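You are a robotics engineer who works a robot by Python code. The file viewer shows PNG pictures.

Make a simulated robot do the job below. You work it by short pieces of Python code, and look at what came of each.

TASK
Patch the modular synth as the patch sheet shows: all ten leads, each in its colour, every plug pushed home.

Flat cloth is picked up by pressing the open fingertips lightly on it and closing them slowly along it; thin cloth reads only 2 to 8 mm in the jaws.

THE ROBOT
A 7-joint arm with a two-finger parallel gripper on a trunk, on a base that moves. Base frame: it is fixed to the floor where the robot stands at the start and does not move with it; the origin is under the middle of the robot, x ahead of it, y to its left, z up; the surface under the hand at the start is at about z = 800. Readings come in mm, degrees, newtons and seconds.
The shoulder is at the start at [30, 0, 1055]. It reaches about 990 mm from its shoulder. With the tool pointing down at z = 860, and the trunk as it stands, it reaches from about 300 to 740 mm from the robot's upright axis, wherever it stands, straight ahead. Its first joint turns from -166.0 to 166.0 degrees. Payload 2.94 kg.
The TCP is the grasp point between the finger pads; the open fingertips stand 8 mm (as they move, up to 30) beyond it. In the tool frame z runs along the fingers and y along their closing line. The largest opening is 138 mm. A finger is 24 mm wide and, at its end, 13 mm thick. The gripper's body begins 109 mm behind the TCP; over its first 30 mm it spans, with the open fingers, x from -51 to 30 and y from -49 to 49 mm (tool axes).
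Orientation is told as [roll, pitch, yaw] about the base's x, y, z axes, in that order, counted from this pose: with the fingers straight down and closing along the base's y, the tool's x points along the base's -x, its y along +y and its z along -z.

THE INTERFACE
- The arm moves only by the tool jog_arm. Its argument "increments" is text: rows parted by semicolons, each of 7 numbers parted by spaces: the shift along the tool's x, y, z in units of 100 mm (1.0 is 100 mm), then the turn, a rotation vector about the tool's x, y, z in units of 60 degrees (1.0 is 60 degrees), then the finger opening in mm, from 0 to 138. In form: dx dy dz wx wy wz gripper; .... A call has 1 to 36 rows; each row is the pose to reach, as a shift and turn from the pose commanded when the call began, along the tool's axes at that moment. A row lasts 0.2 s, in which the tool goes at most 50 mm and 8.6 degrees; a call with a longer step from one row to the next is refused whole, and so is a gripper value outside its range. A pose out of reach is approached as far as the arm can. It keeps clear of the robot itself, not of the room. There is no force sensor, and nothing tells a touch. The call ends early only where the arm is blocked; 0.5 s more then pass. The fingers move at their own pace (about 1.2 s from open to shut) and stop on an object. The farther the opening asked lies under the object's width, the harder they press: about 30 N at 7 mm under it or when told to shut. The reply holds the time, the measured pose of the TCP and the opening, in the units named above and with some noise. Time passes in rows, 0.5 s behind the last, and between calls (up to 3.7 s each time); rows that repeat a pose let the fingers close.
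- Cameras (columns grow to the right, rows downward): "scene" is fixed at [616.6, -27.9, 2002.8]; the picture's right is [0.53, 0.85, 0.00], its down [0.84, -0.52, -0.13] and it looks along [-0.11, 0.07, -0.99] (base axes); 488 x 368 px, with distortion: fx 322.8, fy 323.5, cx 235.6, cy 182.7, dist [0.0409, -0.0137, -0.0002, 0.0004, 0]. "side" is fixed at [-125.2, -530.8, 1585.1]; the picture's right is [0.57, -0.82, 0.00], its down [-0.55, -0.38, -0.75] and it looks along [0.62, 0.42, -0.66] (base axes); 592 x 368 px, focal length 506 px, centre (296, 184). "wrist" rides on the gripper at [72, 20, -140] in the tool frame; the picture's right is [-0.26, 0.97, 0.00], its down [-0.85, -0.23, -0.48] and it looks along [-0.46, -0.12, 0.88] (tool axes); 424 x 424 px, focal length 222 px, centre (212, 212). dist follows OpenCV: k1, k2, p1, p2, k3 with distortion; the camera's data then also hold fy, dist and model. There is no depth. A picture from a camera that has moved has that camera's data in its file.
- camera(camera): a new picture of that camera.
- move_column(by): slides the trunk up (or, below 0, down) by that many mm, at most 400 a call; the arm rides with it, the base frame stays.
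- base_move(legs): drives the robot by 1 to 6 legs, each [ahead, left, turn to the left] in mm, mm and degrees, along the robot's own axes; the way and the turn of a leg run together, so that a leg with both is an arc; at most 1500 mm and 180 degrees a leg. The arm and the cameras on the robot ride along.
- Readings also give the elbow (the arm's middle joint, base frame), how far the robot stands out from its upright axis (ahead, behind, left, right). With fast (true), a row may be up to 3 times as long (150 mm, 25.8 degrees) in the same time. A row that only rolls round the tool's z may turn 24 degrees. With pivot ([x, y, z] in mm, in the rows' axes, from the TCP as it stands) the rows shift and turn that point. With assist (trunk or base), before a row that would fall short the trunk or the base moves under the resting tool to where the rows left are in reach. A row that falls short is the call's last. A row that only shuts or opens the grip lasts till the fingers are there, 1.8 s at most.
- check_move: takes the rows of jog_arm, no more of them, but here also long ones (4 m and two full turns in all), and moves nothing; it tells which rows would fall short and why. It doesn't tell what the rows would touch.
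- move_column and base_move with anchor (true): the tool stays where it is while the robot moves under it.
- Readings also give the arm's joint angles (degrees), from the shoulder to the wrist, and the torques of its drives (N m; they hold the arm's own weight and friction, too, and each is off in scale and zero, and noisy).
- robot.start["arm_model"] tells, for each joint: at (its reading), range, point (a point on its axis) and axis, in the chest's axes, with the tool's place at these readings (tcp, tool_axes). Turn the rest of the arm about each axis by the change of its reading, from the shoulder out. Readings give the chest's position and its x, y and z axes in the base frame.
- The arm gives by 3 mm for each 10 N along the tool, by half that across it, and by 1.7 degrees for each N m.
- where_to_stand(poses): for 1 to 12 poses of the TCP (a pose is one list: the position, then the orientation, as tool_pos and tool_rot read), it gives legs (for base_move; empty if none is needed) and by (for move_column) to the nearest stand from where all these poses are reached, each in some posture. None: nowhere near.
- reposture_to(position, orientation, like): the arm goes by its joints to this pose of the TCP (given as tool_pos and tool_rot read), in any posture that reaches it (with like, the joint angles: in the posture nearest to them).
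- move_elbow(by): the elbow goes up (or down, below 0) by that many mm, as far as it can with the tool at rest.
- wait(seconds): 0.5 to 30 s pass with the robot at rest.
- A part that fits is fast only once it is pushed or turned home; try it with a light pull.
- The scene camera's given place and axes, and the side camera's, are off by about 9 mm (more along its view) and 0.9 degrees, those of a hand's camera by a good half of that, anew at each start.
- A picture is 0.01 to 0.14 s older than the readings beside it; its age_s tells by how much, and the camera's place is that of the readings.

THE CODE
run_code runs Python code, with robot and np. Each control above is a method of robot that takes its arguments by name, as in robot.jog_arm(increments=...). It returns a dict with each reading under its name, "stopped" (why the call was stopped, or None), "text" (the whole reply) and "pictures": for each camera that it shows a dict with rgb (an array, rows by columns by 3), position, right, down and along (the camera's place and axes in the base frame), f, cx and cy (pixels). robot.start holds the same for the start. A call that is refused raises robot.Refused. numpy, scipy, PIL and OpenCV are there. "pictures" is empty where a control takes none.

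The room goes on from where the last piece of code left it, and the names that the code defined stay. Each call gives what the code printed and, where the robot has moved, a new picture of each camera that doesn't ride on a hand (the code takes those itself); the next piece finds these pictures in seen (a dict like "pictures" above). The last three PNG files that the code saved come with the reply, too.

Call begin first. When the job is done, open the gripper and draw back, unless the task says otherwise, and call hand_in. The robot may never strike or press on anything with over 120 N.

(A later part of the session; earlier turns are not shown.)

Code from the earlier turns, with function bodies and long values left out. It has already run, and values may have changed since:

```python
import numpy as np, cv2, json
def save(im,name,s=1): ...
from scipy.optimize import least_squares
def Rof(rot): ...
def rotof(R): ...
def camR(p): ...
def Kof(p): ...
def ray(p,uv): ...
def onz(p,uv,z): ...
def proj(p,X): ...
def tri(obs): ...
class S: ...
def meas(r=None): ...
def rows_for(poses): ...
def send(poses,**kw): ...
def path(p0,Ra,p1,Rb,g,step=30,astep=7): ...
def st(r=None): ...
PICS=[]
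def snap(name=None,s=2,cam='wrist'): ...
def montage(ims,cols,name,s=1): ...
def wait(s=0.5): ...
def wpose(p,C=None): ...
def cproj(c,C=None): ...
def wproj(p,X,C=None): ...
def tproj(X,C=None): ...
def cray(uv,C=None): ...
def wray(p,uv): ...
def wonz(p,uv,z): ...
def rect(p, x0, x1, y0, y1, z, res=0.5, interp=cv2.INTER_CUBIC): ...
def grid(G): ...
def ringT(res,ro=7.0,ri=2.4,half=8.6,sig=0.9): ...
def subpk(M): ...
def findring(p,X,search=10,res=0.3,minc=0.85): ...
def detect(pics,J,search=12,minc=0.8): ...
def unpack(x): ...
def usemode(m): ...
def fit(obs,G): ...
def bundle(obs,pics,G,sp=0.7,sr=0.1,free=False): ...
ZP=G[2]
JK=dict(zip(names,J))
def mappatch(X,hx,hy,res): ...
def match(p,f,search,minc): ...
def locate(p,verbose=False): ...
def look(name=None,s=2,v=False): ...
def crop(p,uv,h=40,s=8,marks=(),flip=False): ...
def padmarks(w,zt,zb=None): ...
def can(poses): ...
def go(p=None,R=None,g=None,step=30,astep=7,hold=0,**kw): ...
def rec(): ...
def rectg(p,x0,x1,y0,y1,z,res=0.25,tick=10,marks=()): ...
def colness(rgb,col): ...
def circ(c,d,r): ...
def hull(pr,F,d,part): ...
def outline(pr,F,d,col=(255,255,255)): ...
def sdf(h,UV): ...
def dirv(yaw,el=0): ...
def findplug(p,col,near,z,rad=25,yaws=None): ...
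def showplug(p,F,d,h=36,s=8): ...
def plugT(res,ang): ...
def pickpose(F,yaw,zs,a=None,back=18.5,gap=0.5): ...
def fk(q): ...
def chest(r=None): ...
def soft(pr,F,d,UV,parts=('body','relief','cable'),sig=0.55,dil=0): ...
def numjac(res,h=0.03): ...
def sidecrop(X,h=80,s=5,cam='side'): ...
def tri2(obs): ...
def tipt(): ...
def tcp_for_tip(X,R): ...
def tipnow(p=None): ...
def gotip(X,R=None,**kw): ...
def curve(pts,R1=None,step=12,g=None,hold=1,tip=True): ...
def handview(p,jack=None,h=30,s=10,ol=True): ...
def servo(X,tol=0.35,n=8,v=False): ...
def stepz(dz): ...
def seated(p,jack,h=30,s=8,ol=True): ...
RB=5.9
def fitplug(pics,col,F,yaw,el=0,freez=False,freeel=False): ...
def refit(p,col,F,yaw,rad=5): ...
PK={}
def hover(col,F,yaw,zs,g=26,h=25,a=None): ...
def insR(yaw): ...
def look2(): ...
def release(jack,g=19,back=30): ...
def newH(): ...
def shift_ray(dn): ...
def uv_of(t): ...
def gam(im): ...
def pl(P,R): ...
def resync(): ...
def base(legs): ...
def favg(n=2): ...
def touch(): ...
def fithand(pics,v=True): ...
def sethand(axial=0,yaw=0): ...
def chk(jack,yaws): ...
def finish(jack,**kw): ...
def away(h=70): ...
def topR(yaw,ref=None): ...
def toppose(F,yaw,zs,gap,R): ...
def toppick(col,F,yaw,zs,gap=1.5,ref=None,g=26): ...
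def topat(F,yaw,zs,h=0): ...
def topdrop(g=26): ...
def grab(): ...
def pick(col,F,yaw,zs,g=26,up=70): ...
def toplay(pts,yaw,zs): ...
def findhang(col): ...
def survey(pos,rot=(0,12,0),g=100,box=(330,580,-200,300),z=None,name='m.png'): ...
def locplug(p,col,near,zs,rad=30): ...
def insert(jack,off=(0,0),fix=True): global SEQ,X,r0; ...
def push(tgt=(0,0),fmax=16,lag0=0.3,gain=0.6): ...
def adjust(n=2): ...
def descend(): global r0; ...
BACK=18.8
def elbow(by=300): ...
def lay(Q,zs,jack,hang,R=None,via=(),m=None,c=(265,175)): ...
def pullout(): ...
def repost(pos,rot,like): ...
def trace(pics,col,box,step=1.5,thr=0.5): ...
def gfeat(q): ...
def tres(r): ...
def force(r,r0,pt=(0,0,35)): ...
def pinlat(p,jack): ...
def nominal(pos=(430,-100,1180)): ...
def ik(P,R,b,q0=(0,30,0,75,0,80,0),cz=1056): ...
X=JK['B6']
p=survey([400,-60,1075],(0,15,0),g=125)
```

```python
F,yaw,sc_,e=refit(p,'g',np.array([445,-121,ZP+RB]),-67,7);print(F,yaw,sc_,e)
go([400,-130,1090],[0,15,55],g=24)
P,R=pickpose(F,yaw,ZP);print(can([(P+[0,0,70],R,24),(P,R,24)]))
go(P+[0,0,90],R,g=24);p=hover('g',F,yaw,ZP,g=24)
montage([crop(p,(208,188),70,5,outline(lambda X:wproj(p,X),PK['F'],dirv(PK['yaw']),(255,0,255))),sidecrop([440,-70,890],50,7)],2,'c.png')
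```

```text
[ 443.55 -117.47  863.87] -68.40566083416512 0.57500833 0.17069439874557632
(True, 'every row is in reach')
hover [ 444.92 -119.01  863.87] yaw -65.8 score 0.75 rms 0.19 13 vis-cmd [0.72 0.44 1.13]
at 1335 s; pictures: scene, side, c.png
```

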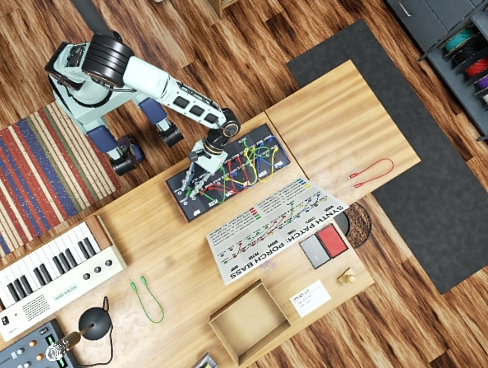

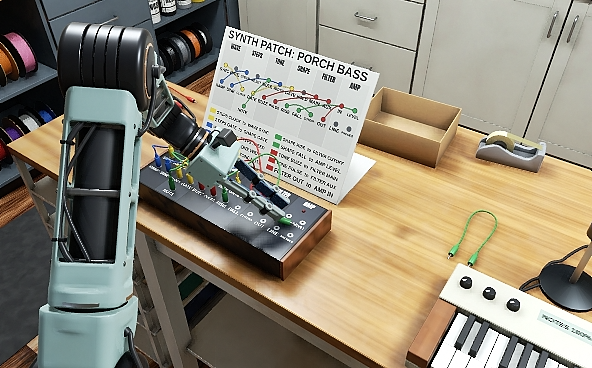

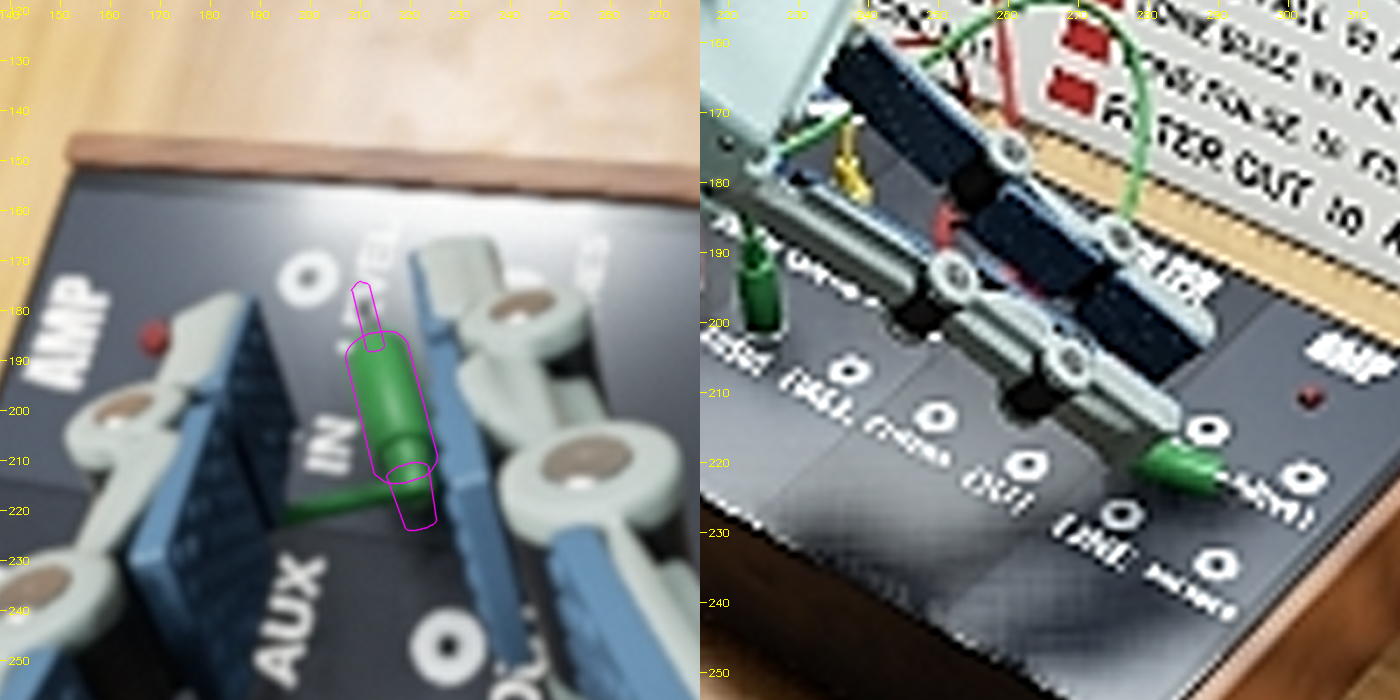

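```python
ps=[q for q in PICS[-8:] if q['cam']=='wrist' and q.get('loc')][-2:]
print([q['tp'] for q in ps])
f=fitplug(ps,'g',PK['F'],PK['yaw'],-10,True,True);f=fitplug(ps,'g',f[0],f[1],f[2],True,True);print(f)
montage([crop(q,wproj(q,f[0]-15*dirv(f[1])),30,10,outline(lambda X:wproj(q,X),f[0],dirv(f[1],f[2]),(255,0,255))) for q in ps],2,'c.png')
```

```text
[array([ 400.64,  -60.07, 1074.54]), array([431.89, -85.75, 911.66])]
(array([ 442.4 , -115.4 ,  872.21]), np.float64(-66.12117276901522), np.float64(0.2240956013291933), np.float64(0.1982056129102665), array([ 0.94, -0.28]))
at 1335 s; pictures: c.png
```

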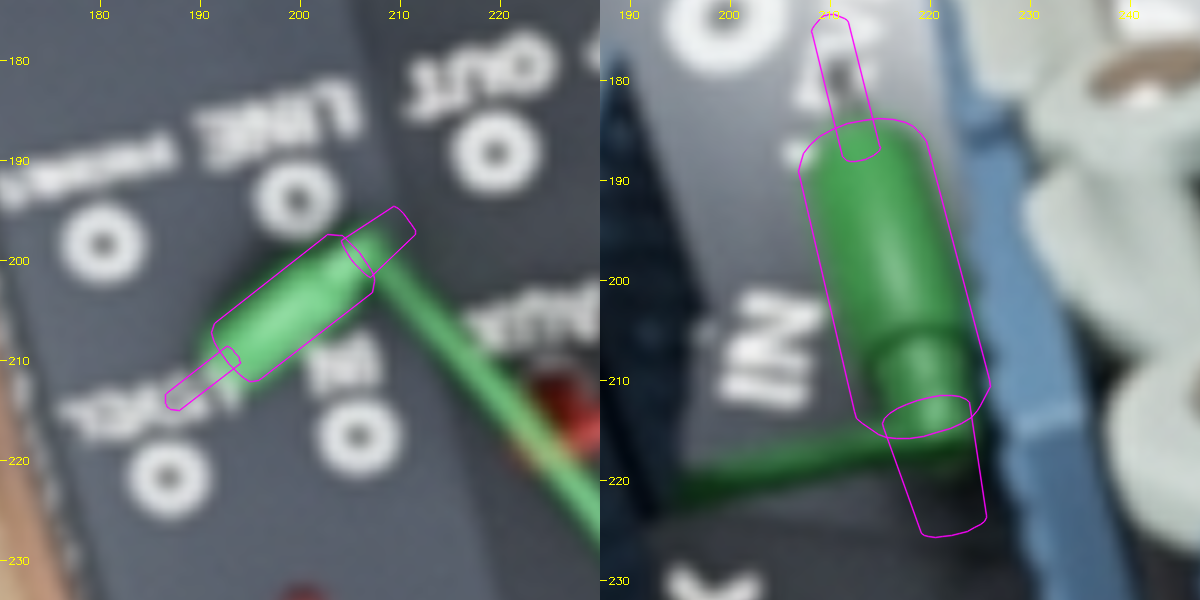

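```python
def res(x):
    F_=x[:3];d=dirv(x[3],x[4])
    return np.r_[wproj(ps[0],F_-38.5*d)-(206.8,199.3),wproj(ps[1],F_-38.5*d)-(220.3,215.5),wproj(ps[0],F_)-(192.5,209.7),wproj(ps[1],F_)-(213,188.5),wproj(ps[1],F_-28*d)-(218.5,208.8)]
s=least_squares(res,[443,-117,866,-66,-20]);print(s.x,s.fun.round(1));x=s.x;print('tip z',x[2]+14*dirv(x[3],x[4])[2]-ZP)
montage([crop(q,wproj(q,x[:3]-15*dirv(x[3])),30,10,outline(lambda X:wproj(q,X),x[:3],dirv(x[3],x[4]),(255,0,255))) for q in ps],2,'c.png')
```

```text
[ 446.36 -120.53  857.02  -63.43  -24.36] [ 0.  -0.5 -0.   0.6 -0.1  0.6  0.3  0.4 -0.3 -0.9]
tip z -6.72255238641219
at 1335 s; pictures: c.png
```

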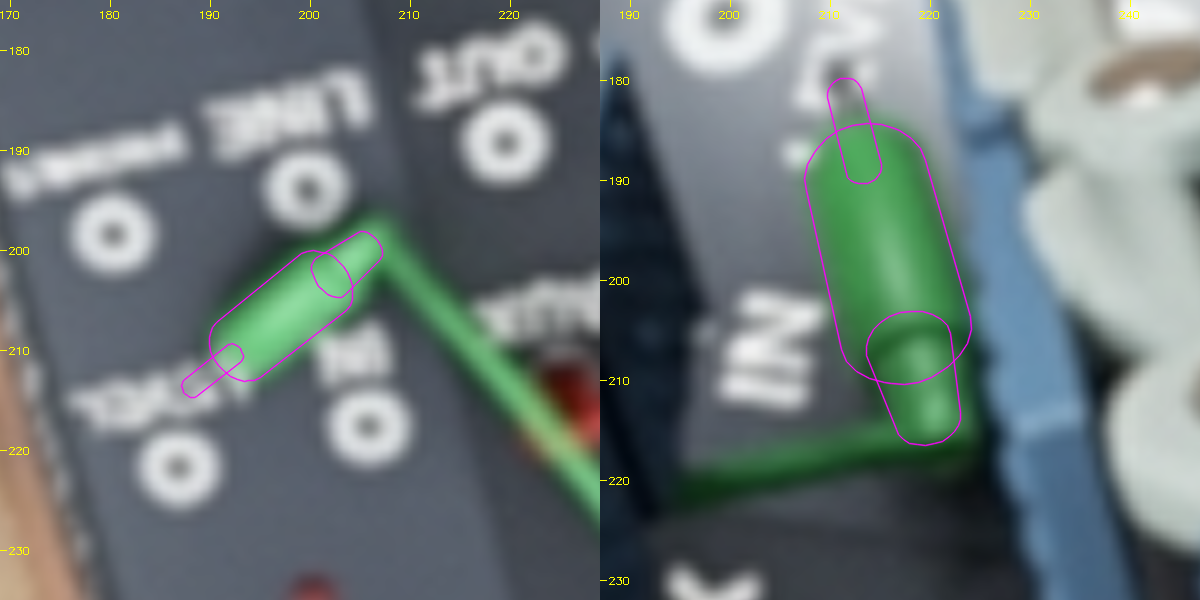

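```python
F=np.array([444.5,-118.5,ZP+RB]);yaw=-65;P,R=pickpose(F,yaw,ZP);ims=[];off=PK['off']
for h in (18,12,7,3.5):
    go(P-off+[0,0,h],R,hold=2,step=4);p=look();Fq,yq,sc_,e=refit(p,'g',F,yaw,7);print(h,Fq,yq,sc_,e)
    ims.append(crop(p,(208,192),40,6,outline(lambda X:wproj(p,X),Fq,dirv(yq),(255,0,255))))
montage(ims,4,'c.png');save(sidecrop([440,-70,890],50,7),'s.png')
```

```text
18 [ 446.36 -115.43  863.87] -67.43288643343908 0.7625564 0.15256641952861913
12 [ 446.36 -114.74  863.87] -67.4141740175729 0.75016934 0.1599423983162195
7 [ 443.84 -116.08  863.87] -66.71006347925436 0.7481918 0.1553476164160712
3.5 [ 442.01 -116.94  863.87] -66.41618335838221 0.7381655 0.1448649532577822
at 1339 s; pictures: scene, side, c.png, s.png
```

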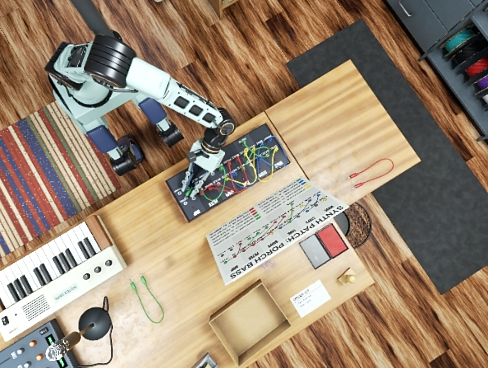

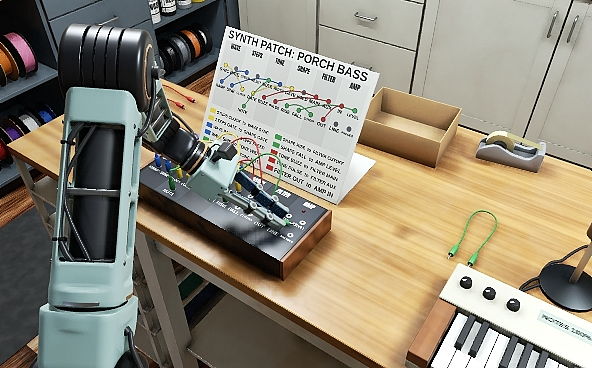

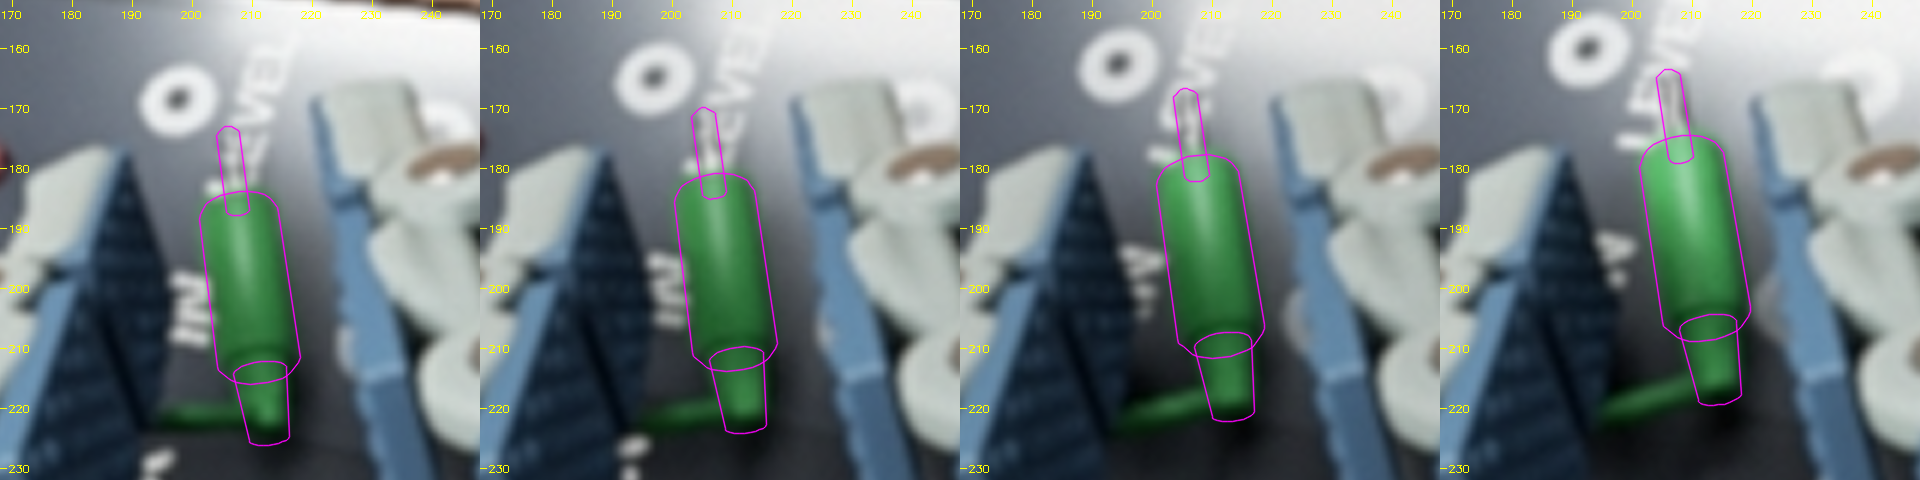

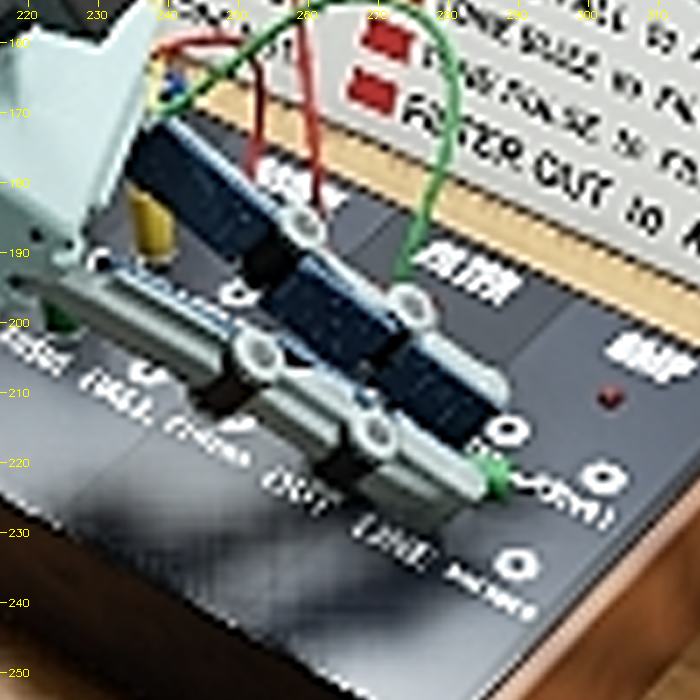

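```python
PK.update(F=Fq,yaw=yq,sc=sc_);P,R=pickpose(Fq,yq,ZP,back=BACK+0.7);r0=S.last
go(S.p+(P+[0,0,3.5]-p['tp']),R);touch();adjust();grab();st()
```

```text
touch 4: corner-zs 1.11 Ft [ 5.1   0.18 39.76] dt [0.64 0.   0.77] back 18.6 score 0.74 rms 0.15 F [ 0.13 -0.11  2.34] loc 9
width 11.6 F [0.21 0.18 0.13]
hand fit: axial 0.68 yaw -2.98 tip y -2.08 rms 1.32
t 1346.2 pos [430.8 -86.5 903.7] rot [  0.   49.9 113.6] w 11.6 | err [ 1.34  0.06 -1.26] [0.09 0.04 0.02] | q [-28.4, 38.1, 11.8, 101.6, -58.5, 73.4, -39.5]
at 1346 s; pictures: scene, side, c.png
```

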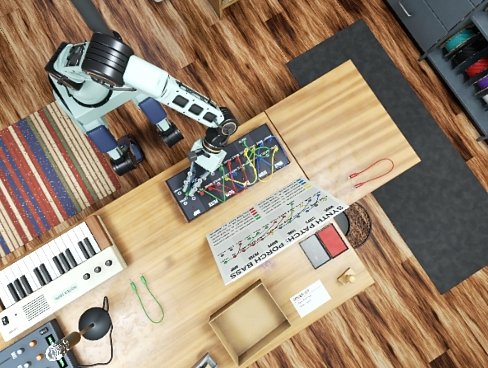

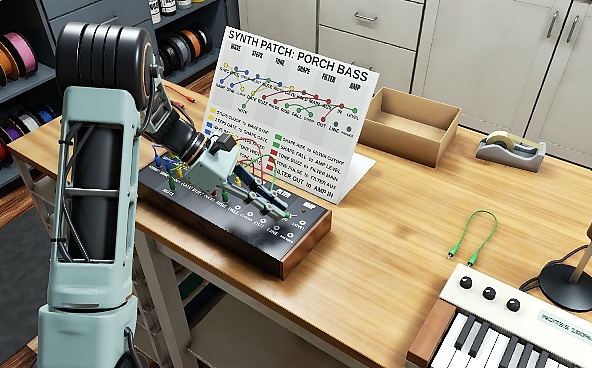

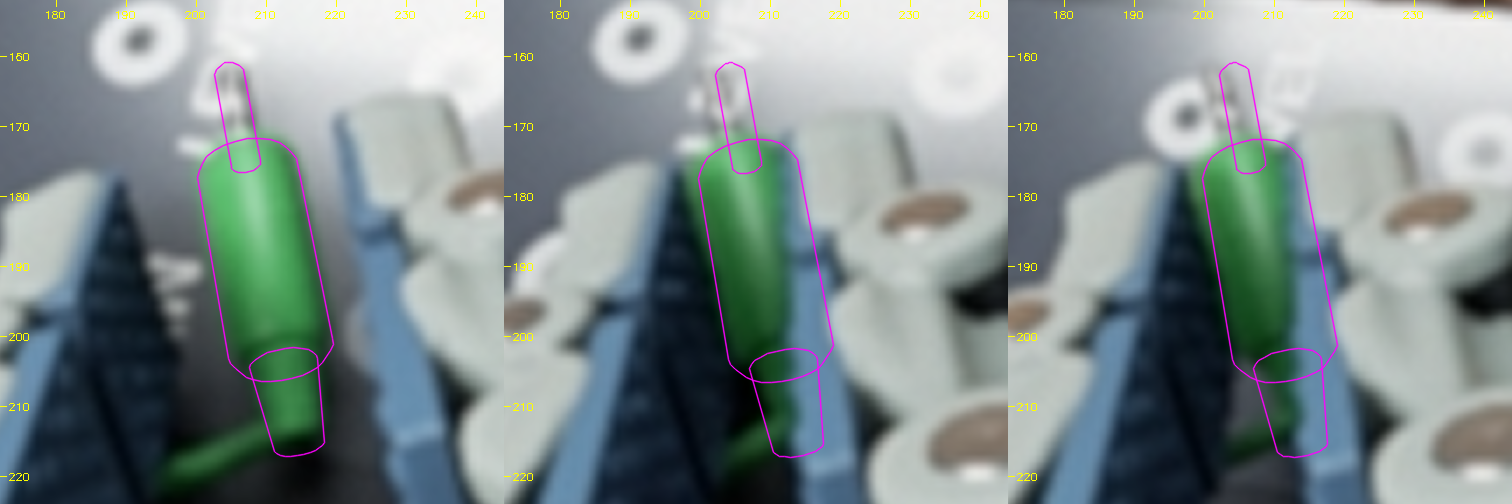

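```python
sethand(0.3,-4);chk('B8',[15,30,45,60])
X=JK['B8'];ss=[]
curve([[445,-125,925],[450,-105,940]],insR(55),step=6);ss.append(sidecrop([440,-30,900],70,4));c0=gam(handview(snap()))
curve([[450,-60,935],[435,-38,915],X+[0,0,22]],insR(35),step=6);wait(0.5);ss.append(sidecrop([440,-30,900],70,4))
p=look(v=True);st();save(p['rgb'],'w.png',2);montage([c0,gam(handview(p,'B8'))],2,'c.png');montage(ss,2,'s.png')
```

```text
B8 15 every row is in reach
B8 30 every row is in reach
B8 45 every row is in reach
B8 60 every row is in reach
locate n 32 res 0.07 corr [-0.51 -0.63  0.77 -0.   -0.02 -0.05]
t 1355.0 pos [404.5 -44.7 927.7] rot [  5.4 -40.   31.7] w 11.6 | err [-1.56  1.16 -0.27] [0.15 0.02 0.17] | q [31.5, 13.2, 41.9, 135.6, 91.8, 11.7, -114.5]
at 1355 s; pictures: scene, side, w.png, c.png, s.png
```

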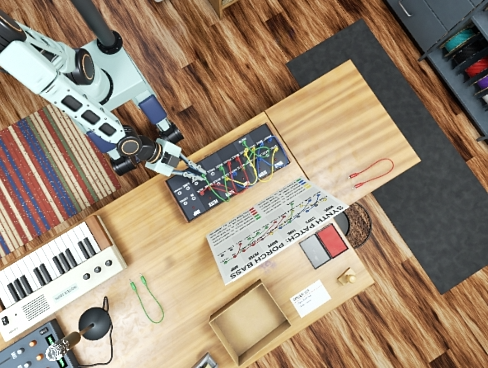

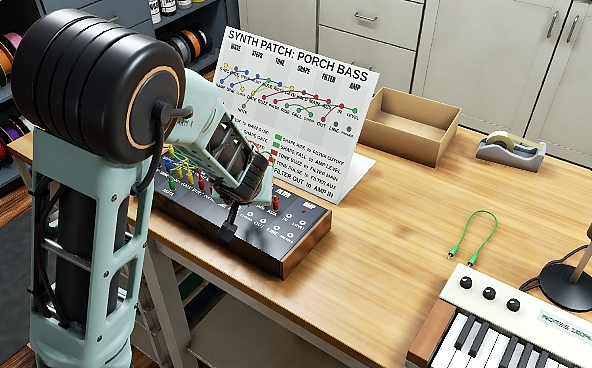

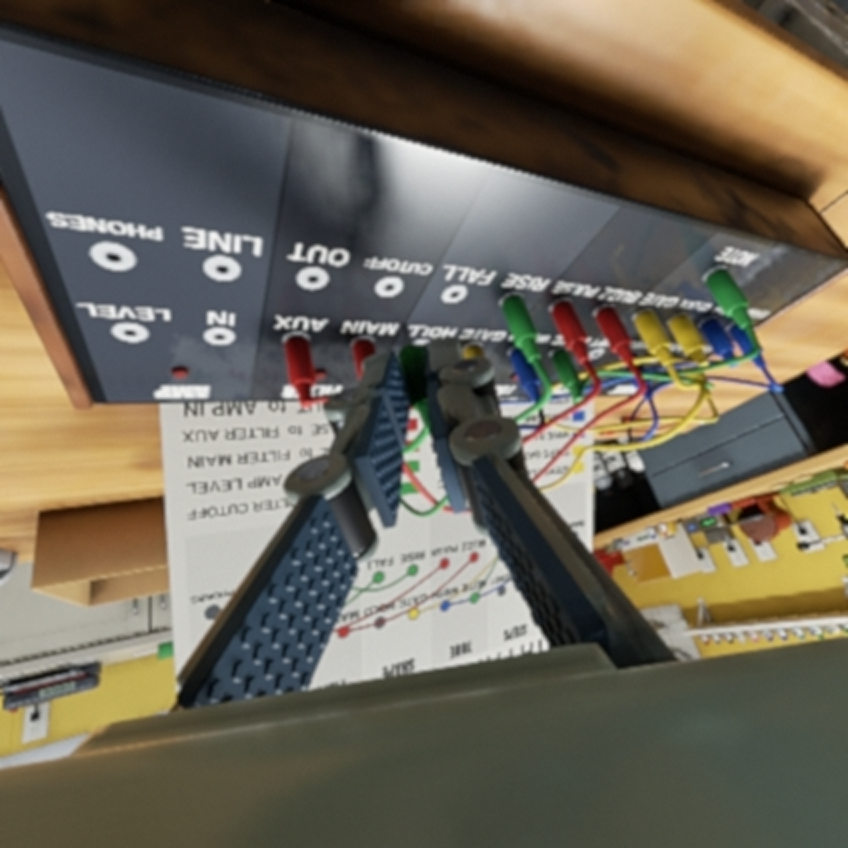

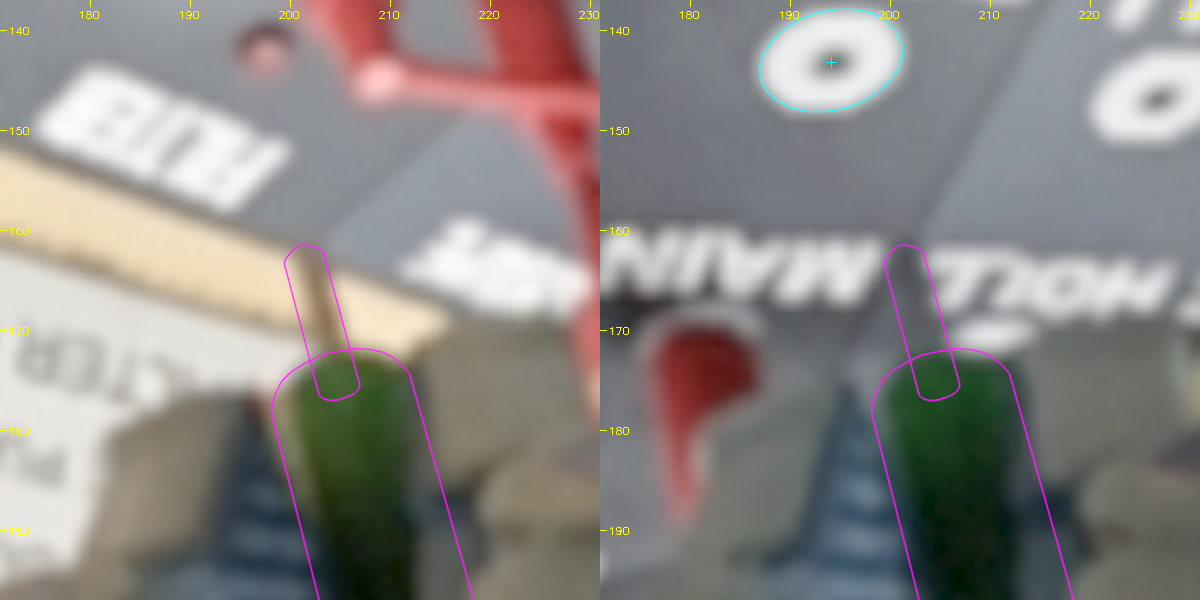

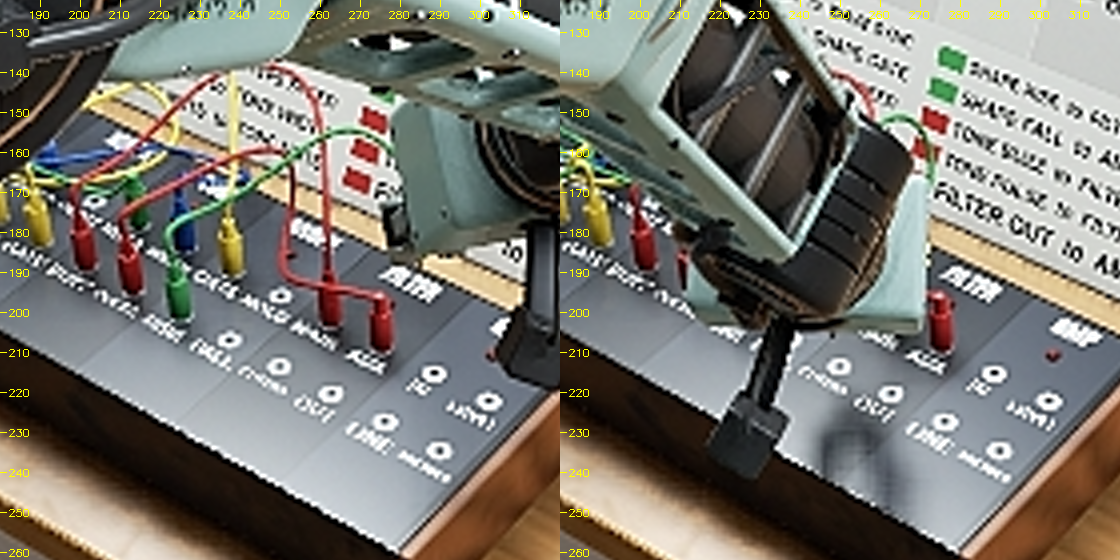

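```python
print(can([(tcp_for_tip(X+[0,0,z],S.R),S.R,0) for z in (10,0,-10,-24)]))
print(finish('B8'));st()
```

```text
(True, 'every row is in reach')
pin lateral 0.62 dip 135 [-0.88  0.66  1.12] n 27
after fix (np.float64(-0.04084855935539512), np.float64(130.8982276916504)) [ 0.8  -0.19  1.93]
entry [[-0.1, -0.3, 0.8, -3.1, 0.5], [0.7, -0.2, -0.3, -1.3, 0.2], [-0.3, -0.1, -1.0, 0.3, 0.3], [-0.3, 0.0, -2.0, -0.7, 0.1], [-0.5, -0.0, -2.3, 0.8, 0.6], [-0.5, -0.1, -3.0, 4.4, 0.7]]
u -0.5 -0.5 -0.5 -0.5 -0.5 -0.5 -0.5 -0.5 -0.5 -0.5 -0.5 -0.4 -0.4 -0.4
v -0.2 -0.2 -0.2 -0.1 -0.1 -0.1 -0.1 -0.1 -0.1 -0.1 -0.1 -0.1 -0.1 -0.1
depth -3.6 -3.8 -5.3 -6.8 -7.0 -7.8 -8.0 -8.8 -9.0 -11.0 -12.4 -13.1 -13.1 -13.1
Fz 4 2 6 2 3 7 5 11 9 11 8 9 14 18
last [ -0.39  -0.11 -13.08  -5.02   2.12  18.24   4.63] w 11.6 OK
after release F [-0.26 -0.32  0.92]
True
t 1371.1 pos [391.4 -59.2 917.6] rot [  5.4 -40.   31.8] w 18.9 | err [-0.18  0.29  0.26] [0.15 0.02 0.27] | q [33.3, 12.9, 41.1, 138.5, 99.3, 13.7, -124.2]
at 1371 s; pictures: scene, side, c.png, w.png
```

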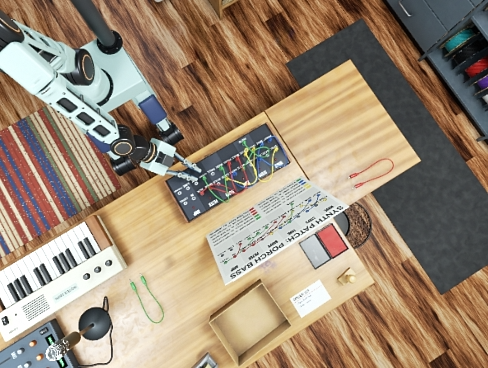

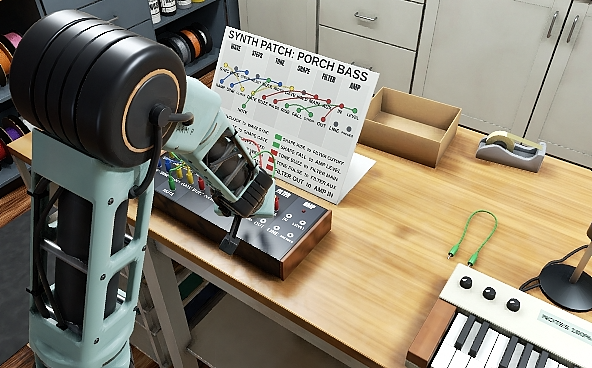

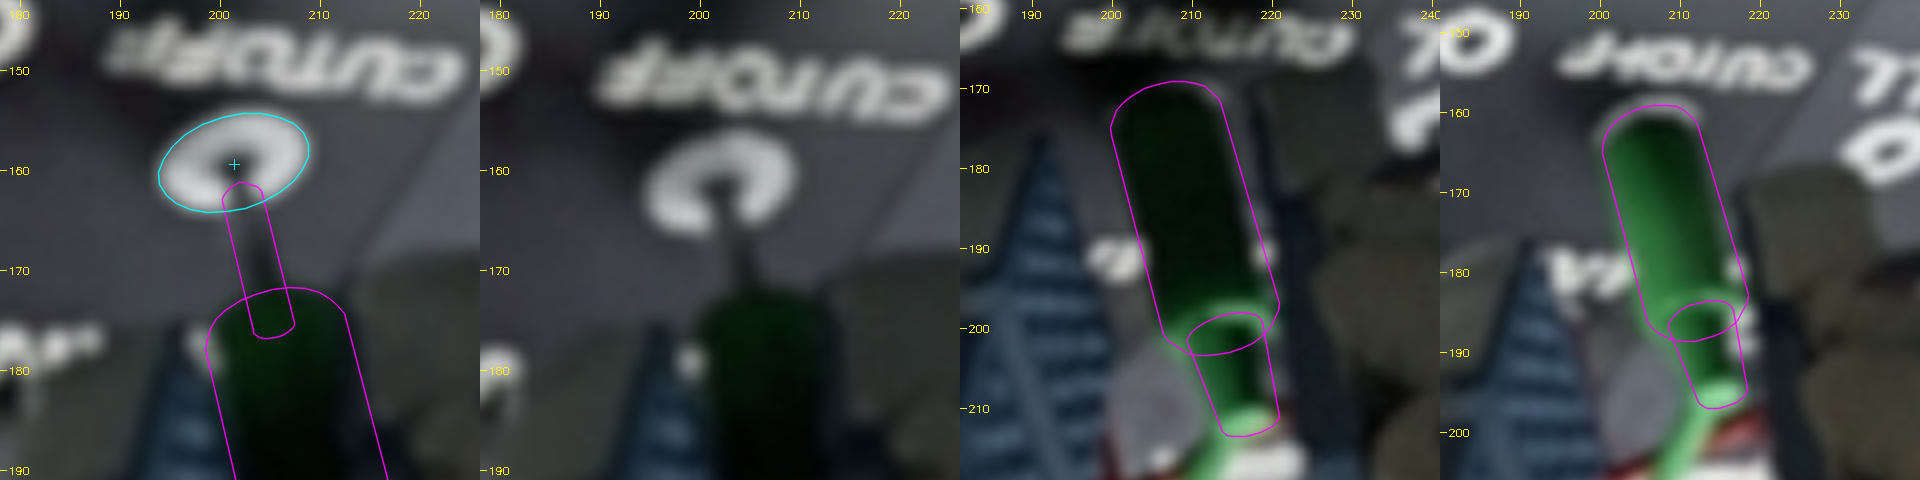

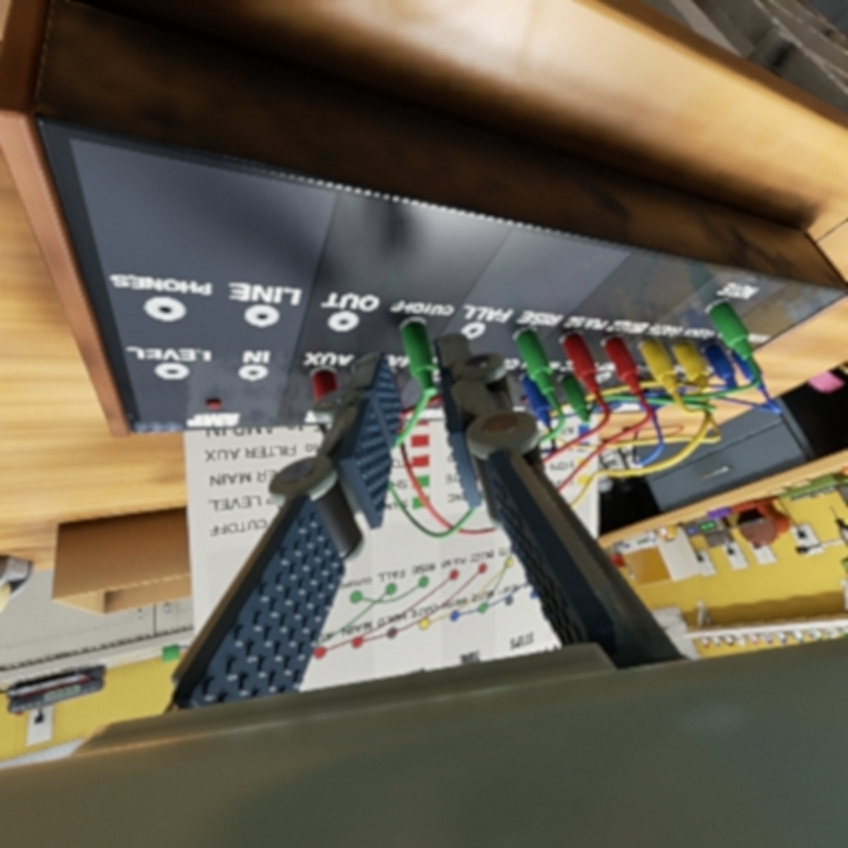

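```python
away(120);go([390,-80,1150],[0,-15,20]);st()
try: nominal((420,-130,1180))
except Exception as e: print(e);st()
p=survey([400,-60,1085],(0,15,0),g=125)
save(sidecrop([440,-30,900],70,6),'s.png')
go([400,-180,1200],[0,0,0],g=100)
base([[0,800,0]])
```

```text
t 1378.0 pos [ 393.1  -82.  1150.8] rot [ -0.2 -15.   19.7] w 18.9 | err [ 3.1 -2.   0.8] [-0.18 -0.07 -0.35] | q [-47.0, 0.5, -32.9, 95.7, 1.5, 68.9, -5.7]
t 1381.0 pos [ 419.8 -129.6 1179.9] rot [-0.2 -0.1 -0.1] w 25.6 | err [-0.2  0.4 -0.1] [-0.2 -0.1 -0.1] | q [-9.9, 15.3, -1.8, 71.0, 0.3, 93.7, 8.6]
None
locate n 32 res 0.11 corr [ 1.55 -0.42 -1.11 -0.06 -0.03 -0.02]
None [-85.3, 595.8, 0.5] [393.2, 614.9, 1198.9] [-0.1, 0.0, 0.1] [-85.9, 594.6, 1056.8]
at 1392 s; pictures: scene, side, m.png, s.png
```

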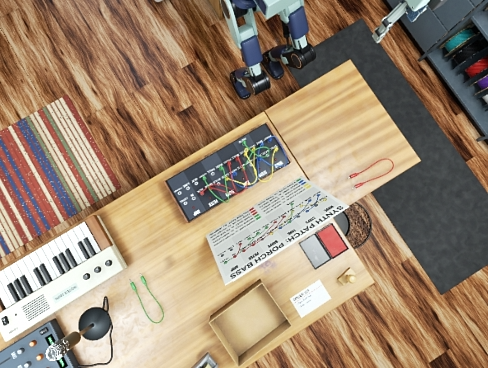

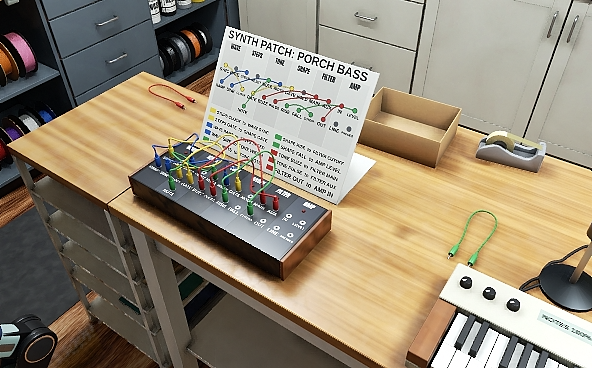

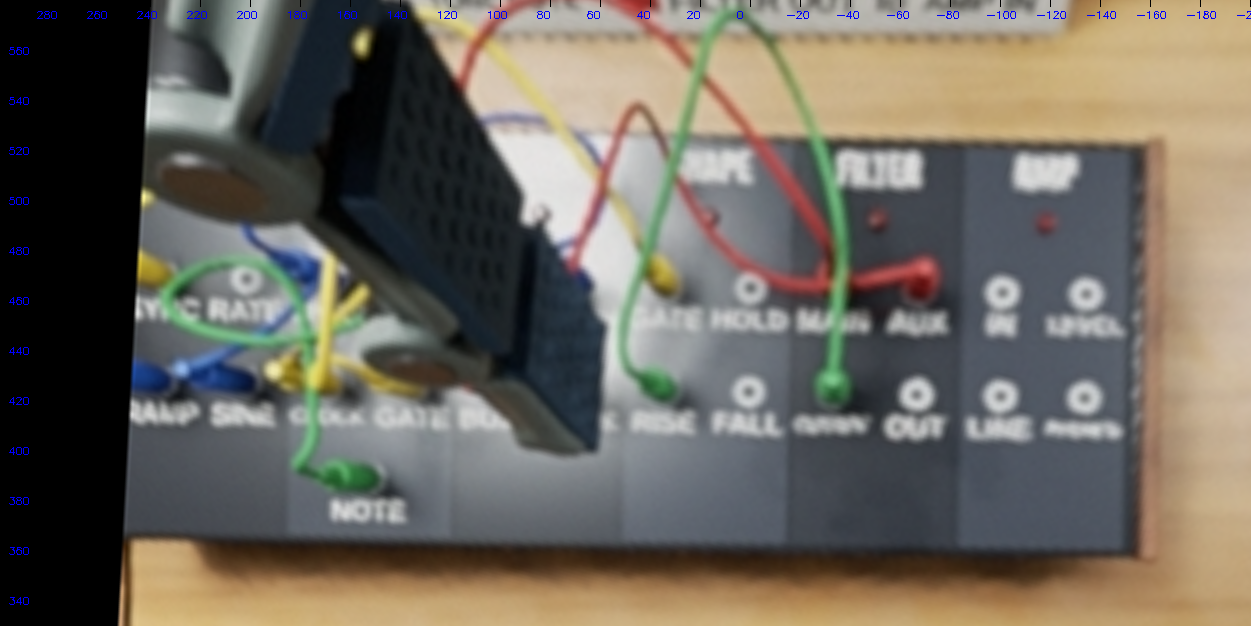

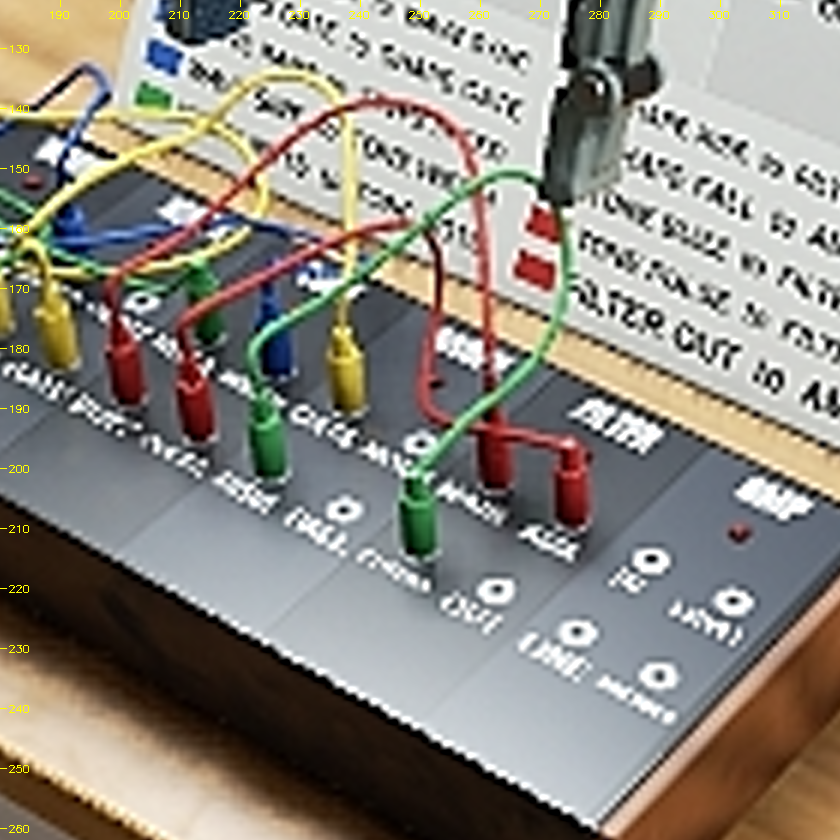

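```python
base([[68,0,0]])
p=survey([640,480,1020],(0,0,0),g=110,box=(600,820,360,680),z=805)
F,yaw=locplug(p,'r',(697,447),800,12)
go([600,560,1020],[0,20,45],g=26)
P,R=pickpose(F,yaw,800);print(P,can([(P+[0,0,70],R,26),(P,R,26)]),ik(P,R,chest()[0][:2],(0,50,0,60,-40,90,-60)))
```

```text
None [-17.7, 595.0, 0.6] [460.2, 615.8, 1198.6] [-0.1, 0.1, 0.2] [-18.7, 593.2, 1057.5]
locate: too few 0
plug [694.82 435.05 805.9 ] yaw -95.2 score 0.56 rms 0.17
[697.9  468.56 827.57] (True, 'every row is in reach') (array([ -7.,  86.,   0.,  18., -49.,  90., -72.]), np.float64(0.0))
at 1398 s; pictures: scene, side, m.png
```

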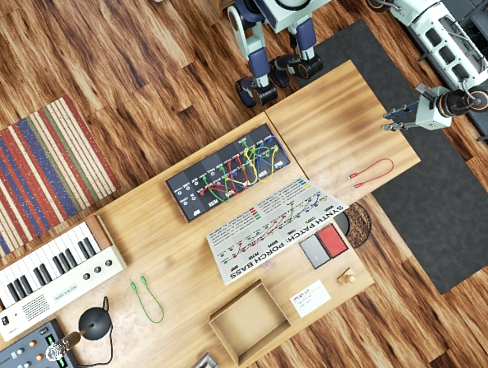

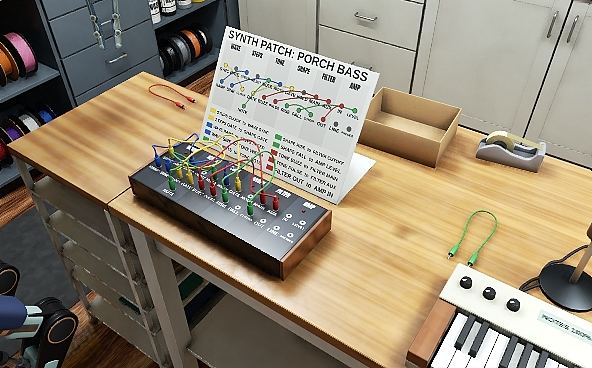

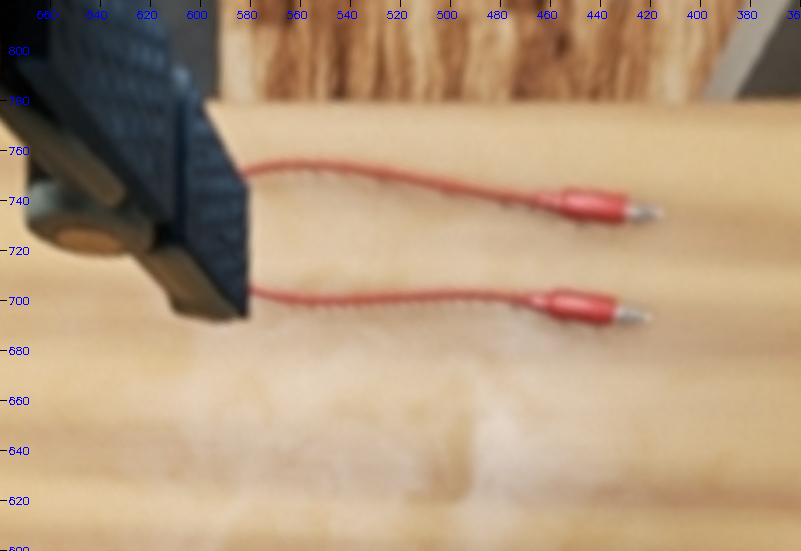

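```python
go([560,540,1080],[0,0,0],g=110)
base([[12,90,0]])
p=survey([640,490,1020],(0,0,0),g=110,box=(600,820,360,680),z=805)
F,yaw=locplug(p,'r',(697,447),800,12)
go([620,560,1020],[0,20,45],g=26)
P,R=pickpose(F,yaw,800);print(P,can([(P+[0,0,70],R,26),(P,R,26)]),ik(P,R,chest()[0][:2],(0,50,0,60,-40,90,-60)))
assert abs(yaw+95)<8
pick('r',F,yaw,800)
```

```text
None [-8.8, 679.6, 0.6] [569.3, 627.0, 1081.4] [0.0, 0.1, 0.0] [-7.1, 680.9, 1057.3]
locate: too few 0
plug [693.95 434.86 805.9 ] yaw -95.9 score 0.58 rms 0.17
[697.4  468.33 827.57] (True, 'every row is in reach') (array([  0.,  77.,   0.,  35., -51.,  80., -70.]), np.float64(0.0))
hover [694.02 435.65 805.9 ] yaw -98.7 score 0.77 rms 0.18 None vis-cmd [-0.1   0.87 -1.87]
touch 6: corner-zs 1.98 Ft [ 5.25  1.41 39.87] dt [ 0.65 -0.    0.76] back 18.8 score 0.78 rms 0.20 F [1.04 0.78 2.56] loc None
touch 3: corner-zs 1.33 Ft [ 5.28 -0.27 39.99] dt [0.64 0.   0.77] back 18.9 score 0.77 rms 0.21 F [-0.89  1.01  3.25] loc None
width 11.5 F [0.16 0.35 0.36]
hand fit: axial 0.89 yaw -0.42 tip y -0.55 rms 0.97
t 1422.5 pos [699.9 468.9 848.1] rot [ 0.  49.9 81.3] w 11.5 | err [ 2.17 -0.06  1.44] [ 0.1  -0.02  0.01] | q [-2.4, 81.6, -17.0, 23.5, -32.8, 84.4, -76.2]
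at 1422 s; pictures: scene, side, m.png, c.png
```

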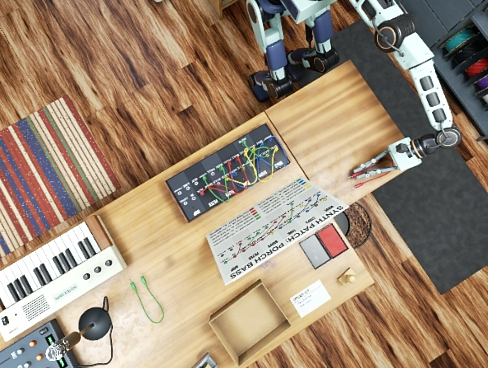

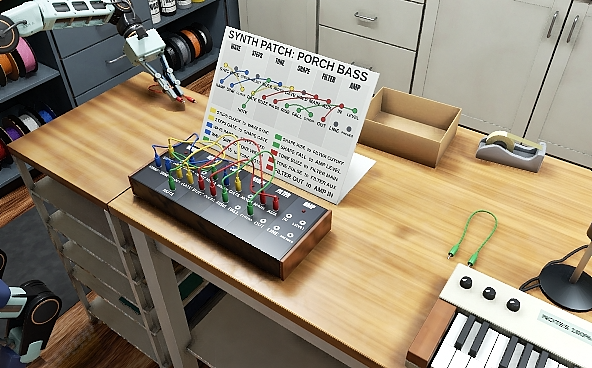

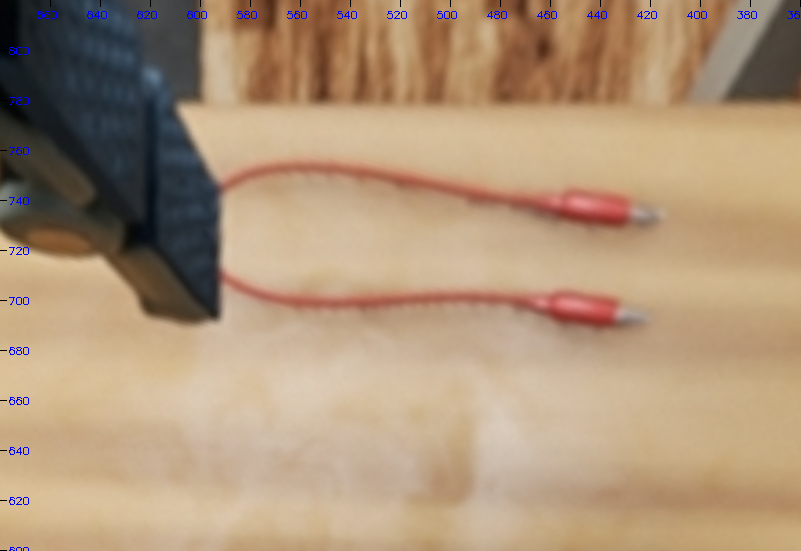

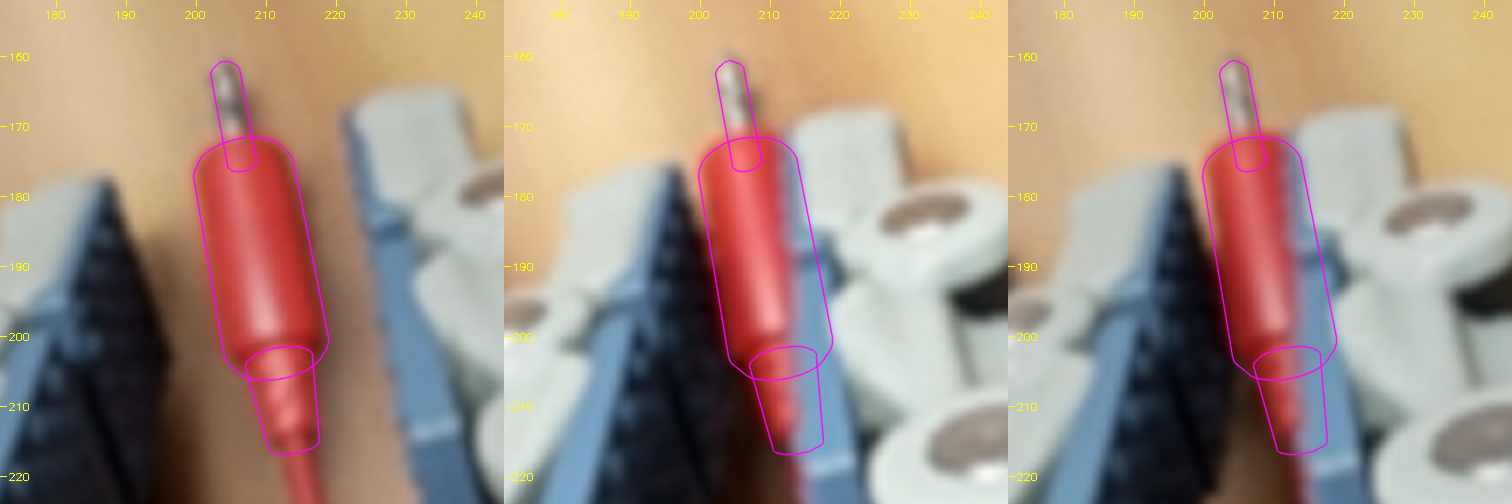

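```python
sethand(0.7,-0.2)
curve([[650,450,900],[590,490,1000]],insR(65),step=10)
curve([[540,560,1120],[490,650,1290]],insR(10),step=12);wait(2);st()
hang=findhang('r')
base([[-90,0,0],[0,-860,0]]);wait(1);st()
```

```text
t 1437.3 pos [ 471.   646.9 1337.8] rot [  0.3 -40.3   9.8] w 11.5 | err [ 2.38  0.42 -0.93] [ 0.08 -0.29 -0.01] | q [-14.1, -13.6, -20.3, 86.3, 6.7, 67.8, -17.2]
hang [ 524.  648. 1061.] [  34.   -2. -229.] 0.79
None [-98.4, -165.0, 0.3] [379.2, -199.6, 1337.3] [0.2, -40.3, 9.6] [-97.7, -162.0, 1057.4]
t 1448.2 pos [ 379.2 -199.2 1337.3] rot [  0.2 -40.3   9.6] w 11.5 | err [0. 0. 0.] [0. 0. 0.] | q [-14.1, -13.6, -20.3, 86.3, 6.7, 67.8, -17.2]
at 1448 s; pictures: scene, side, s.png
```

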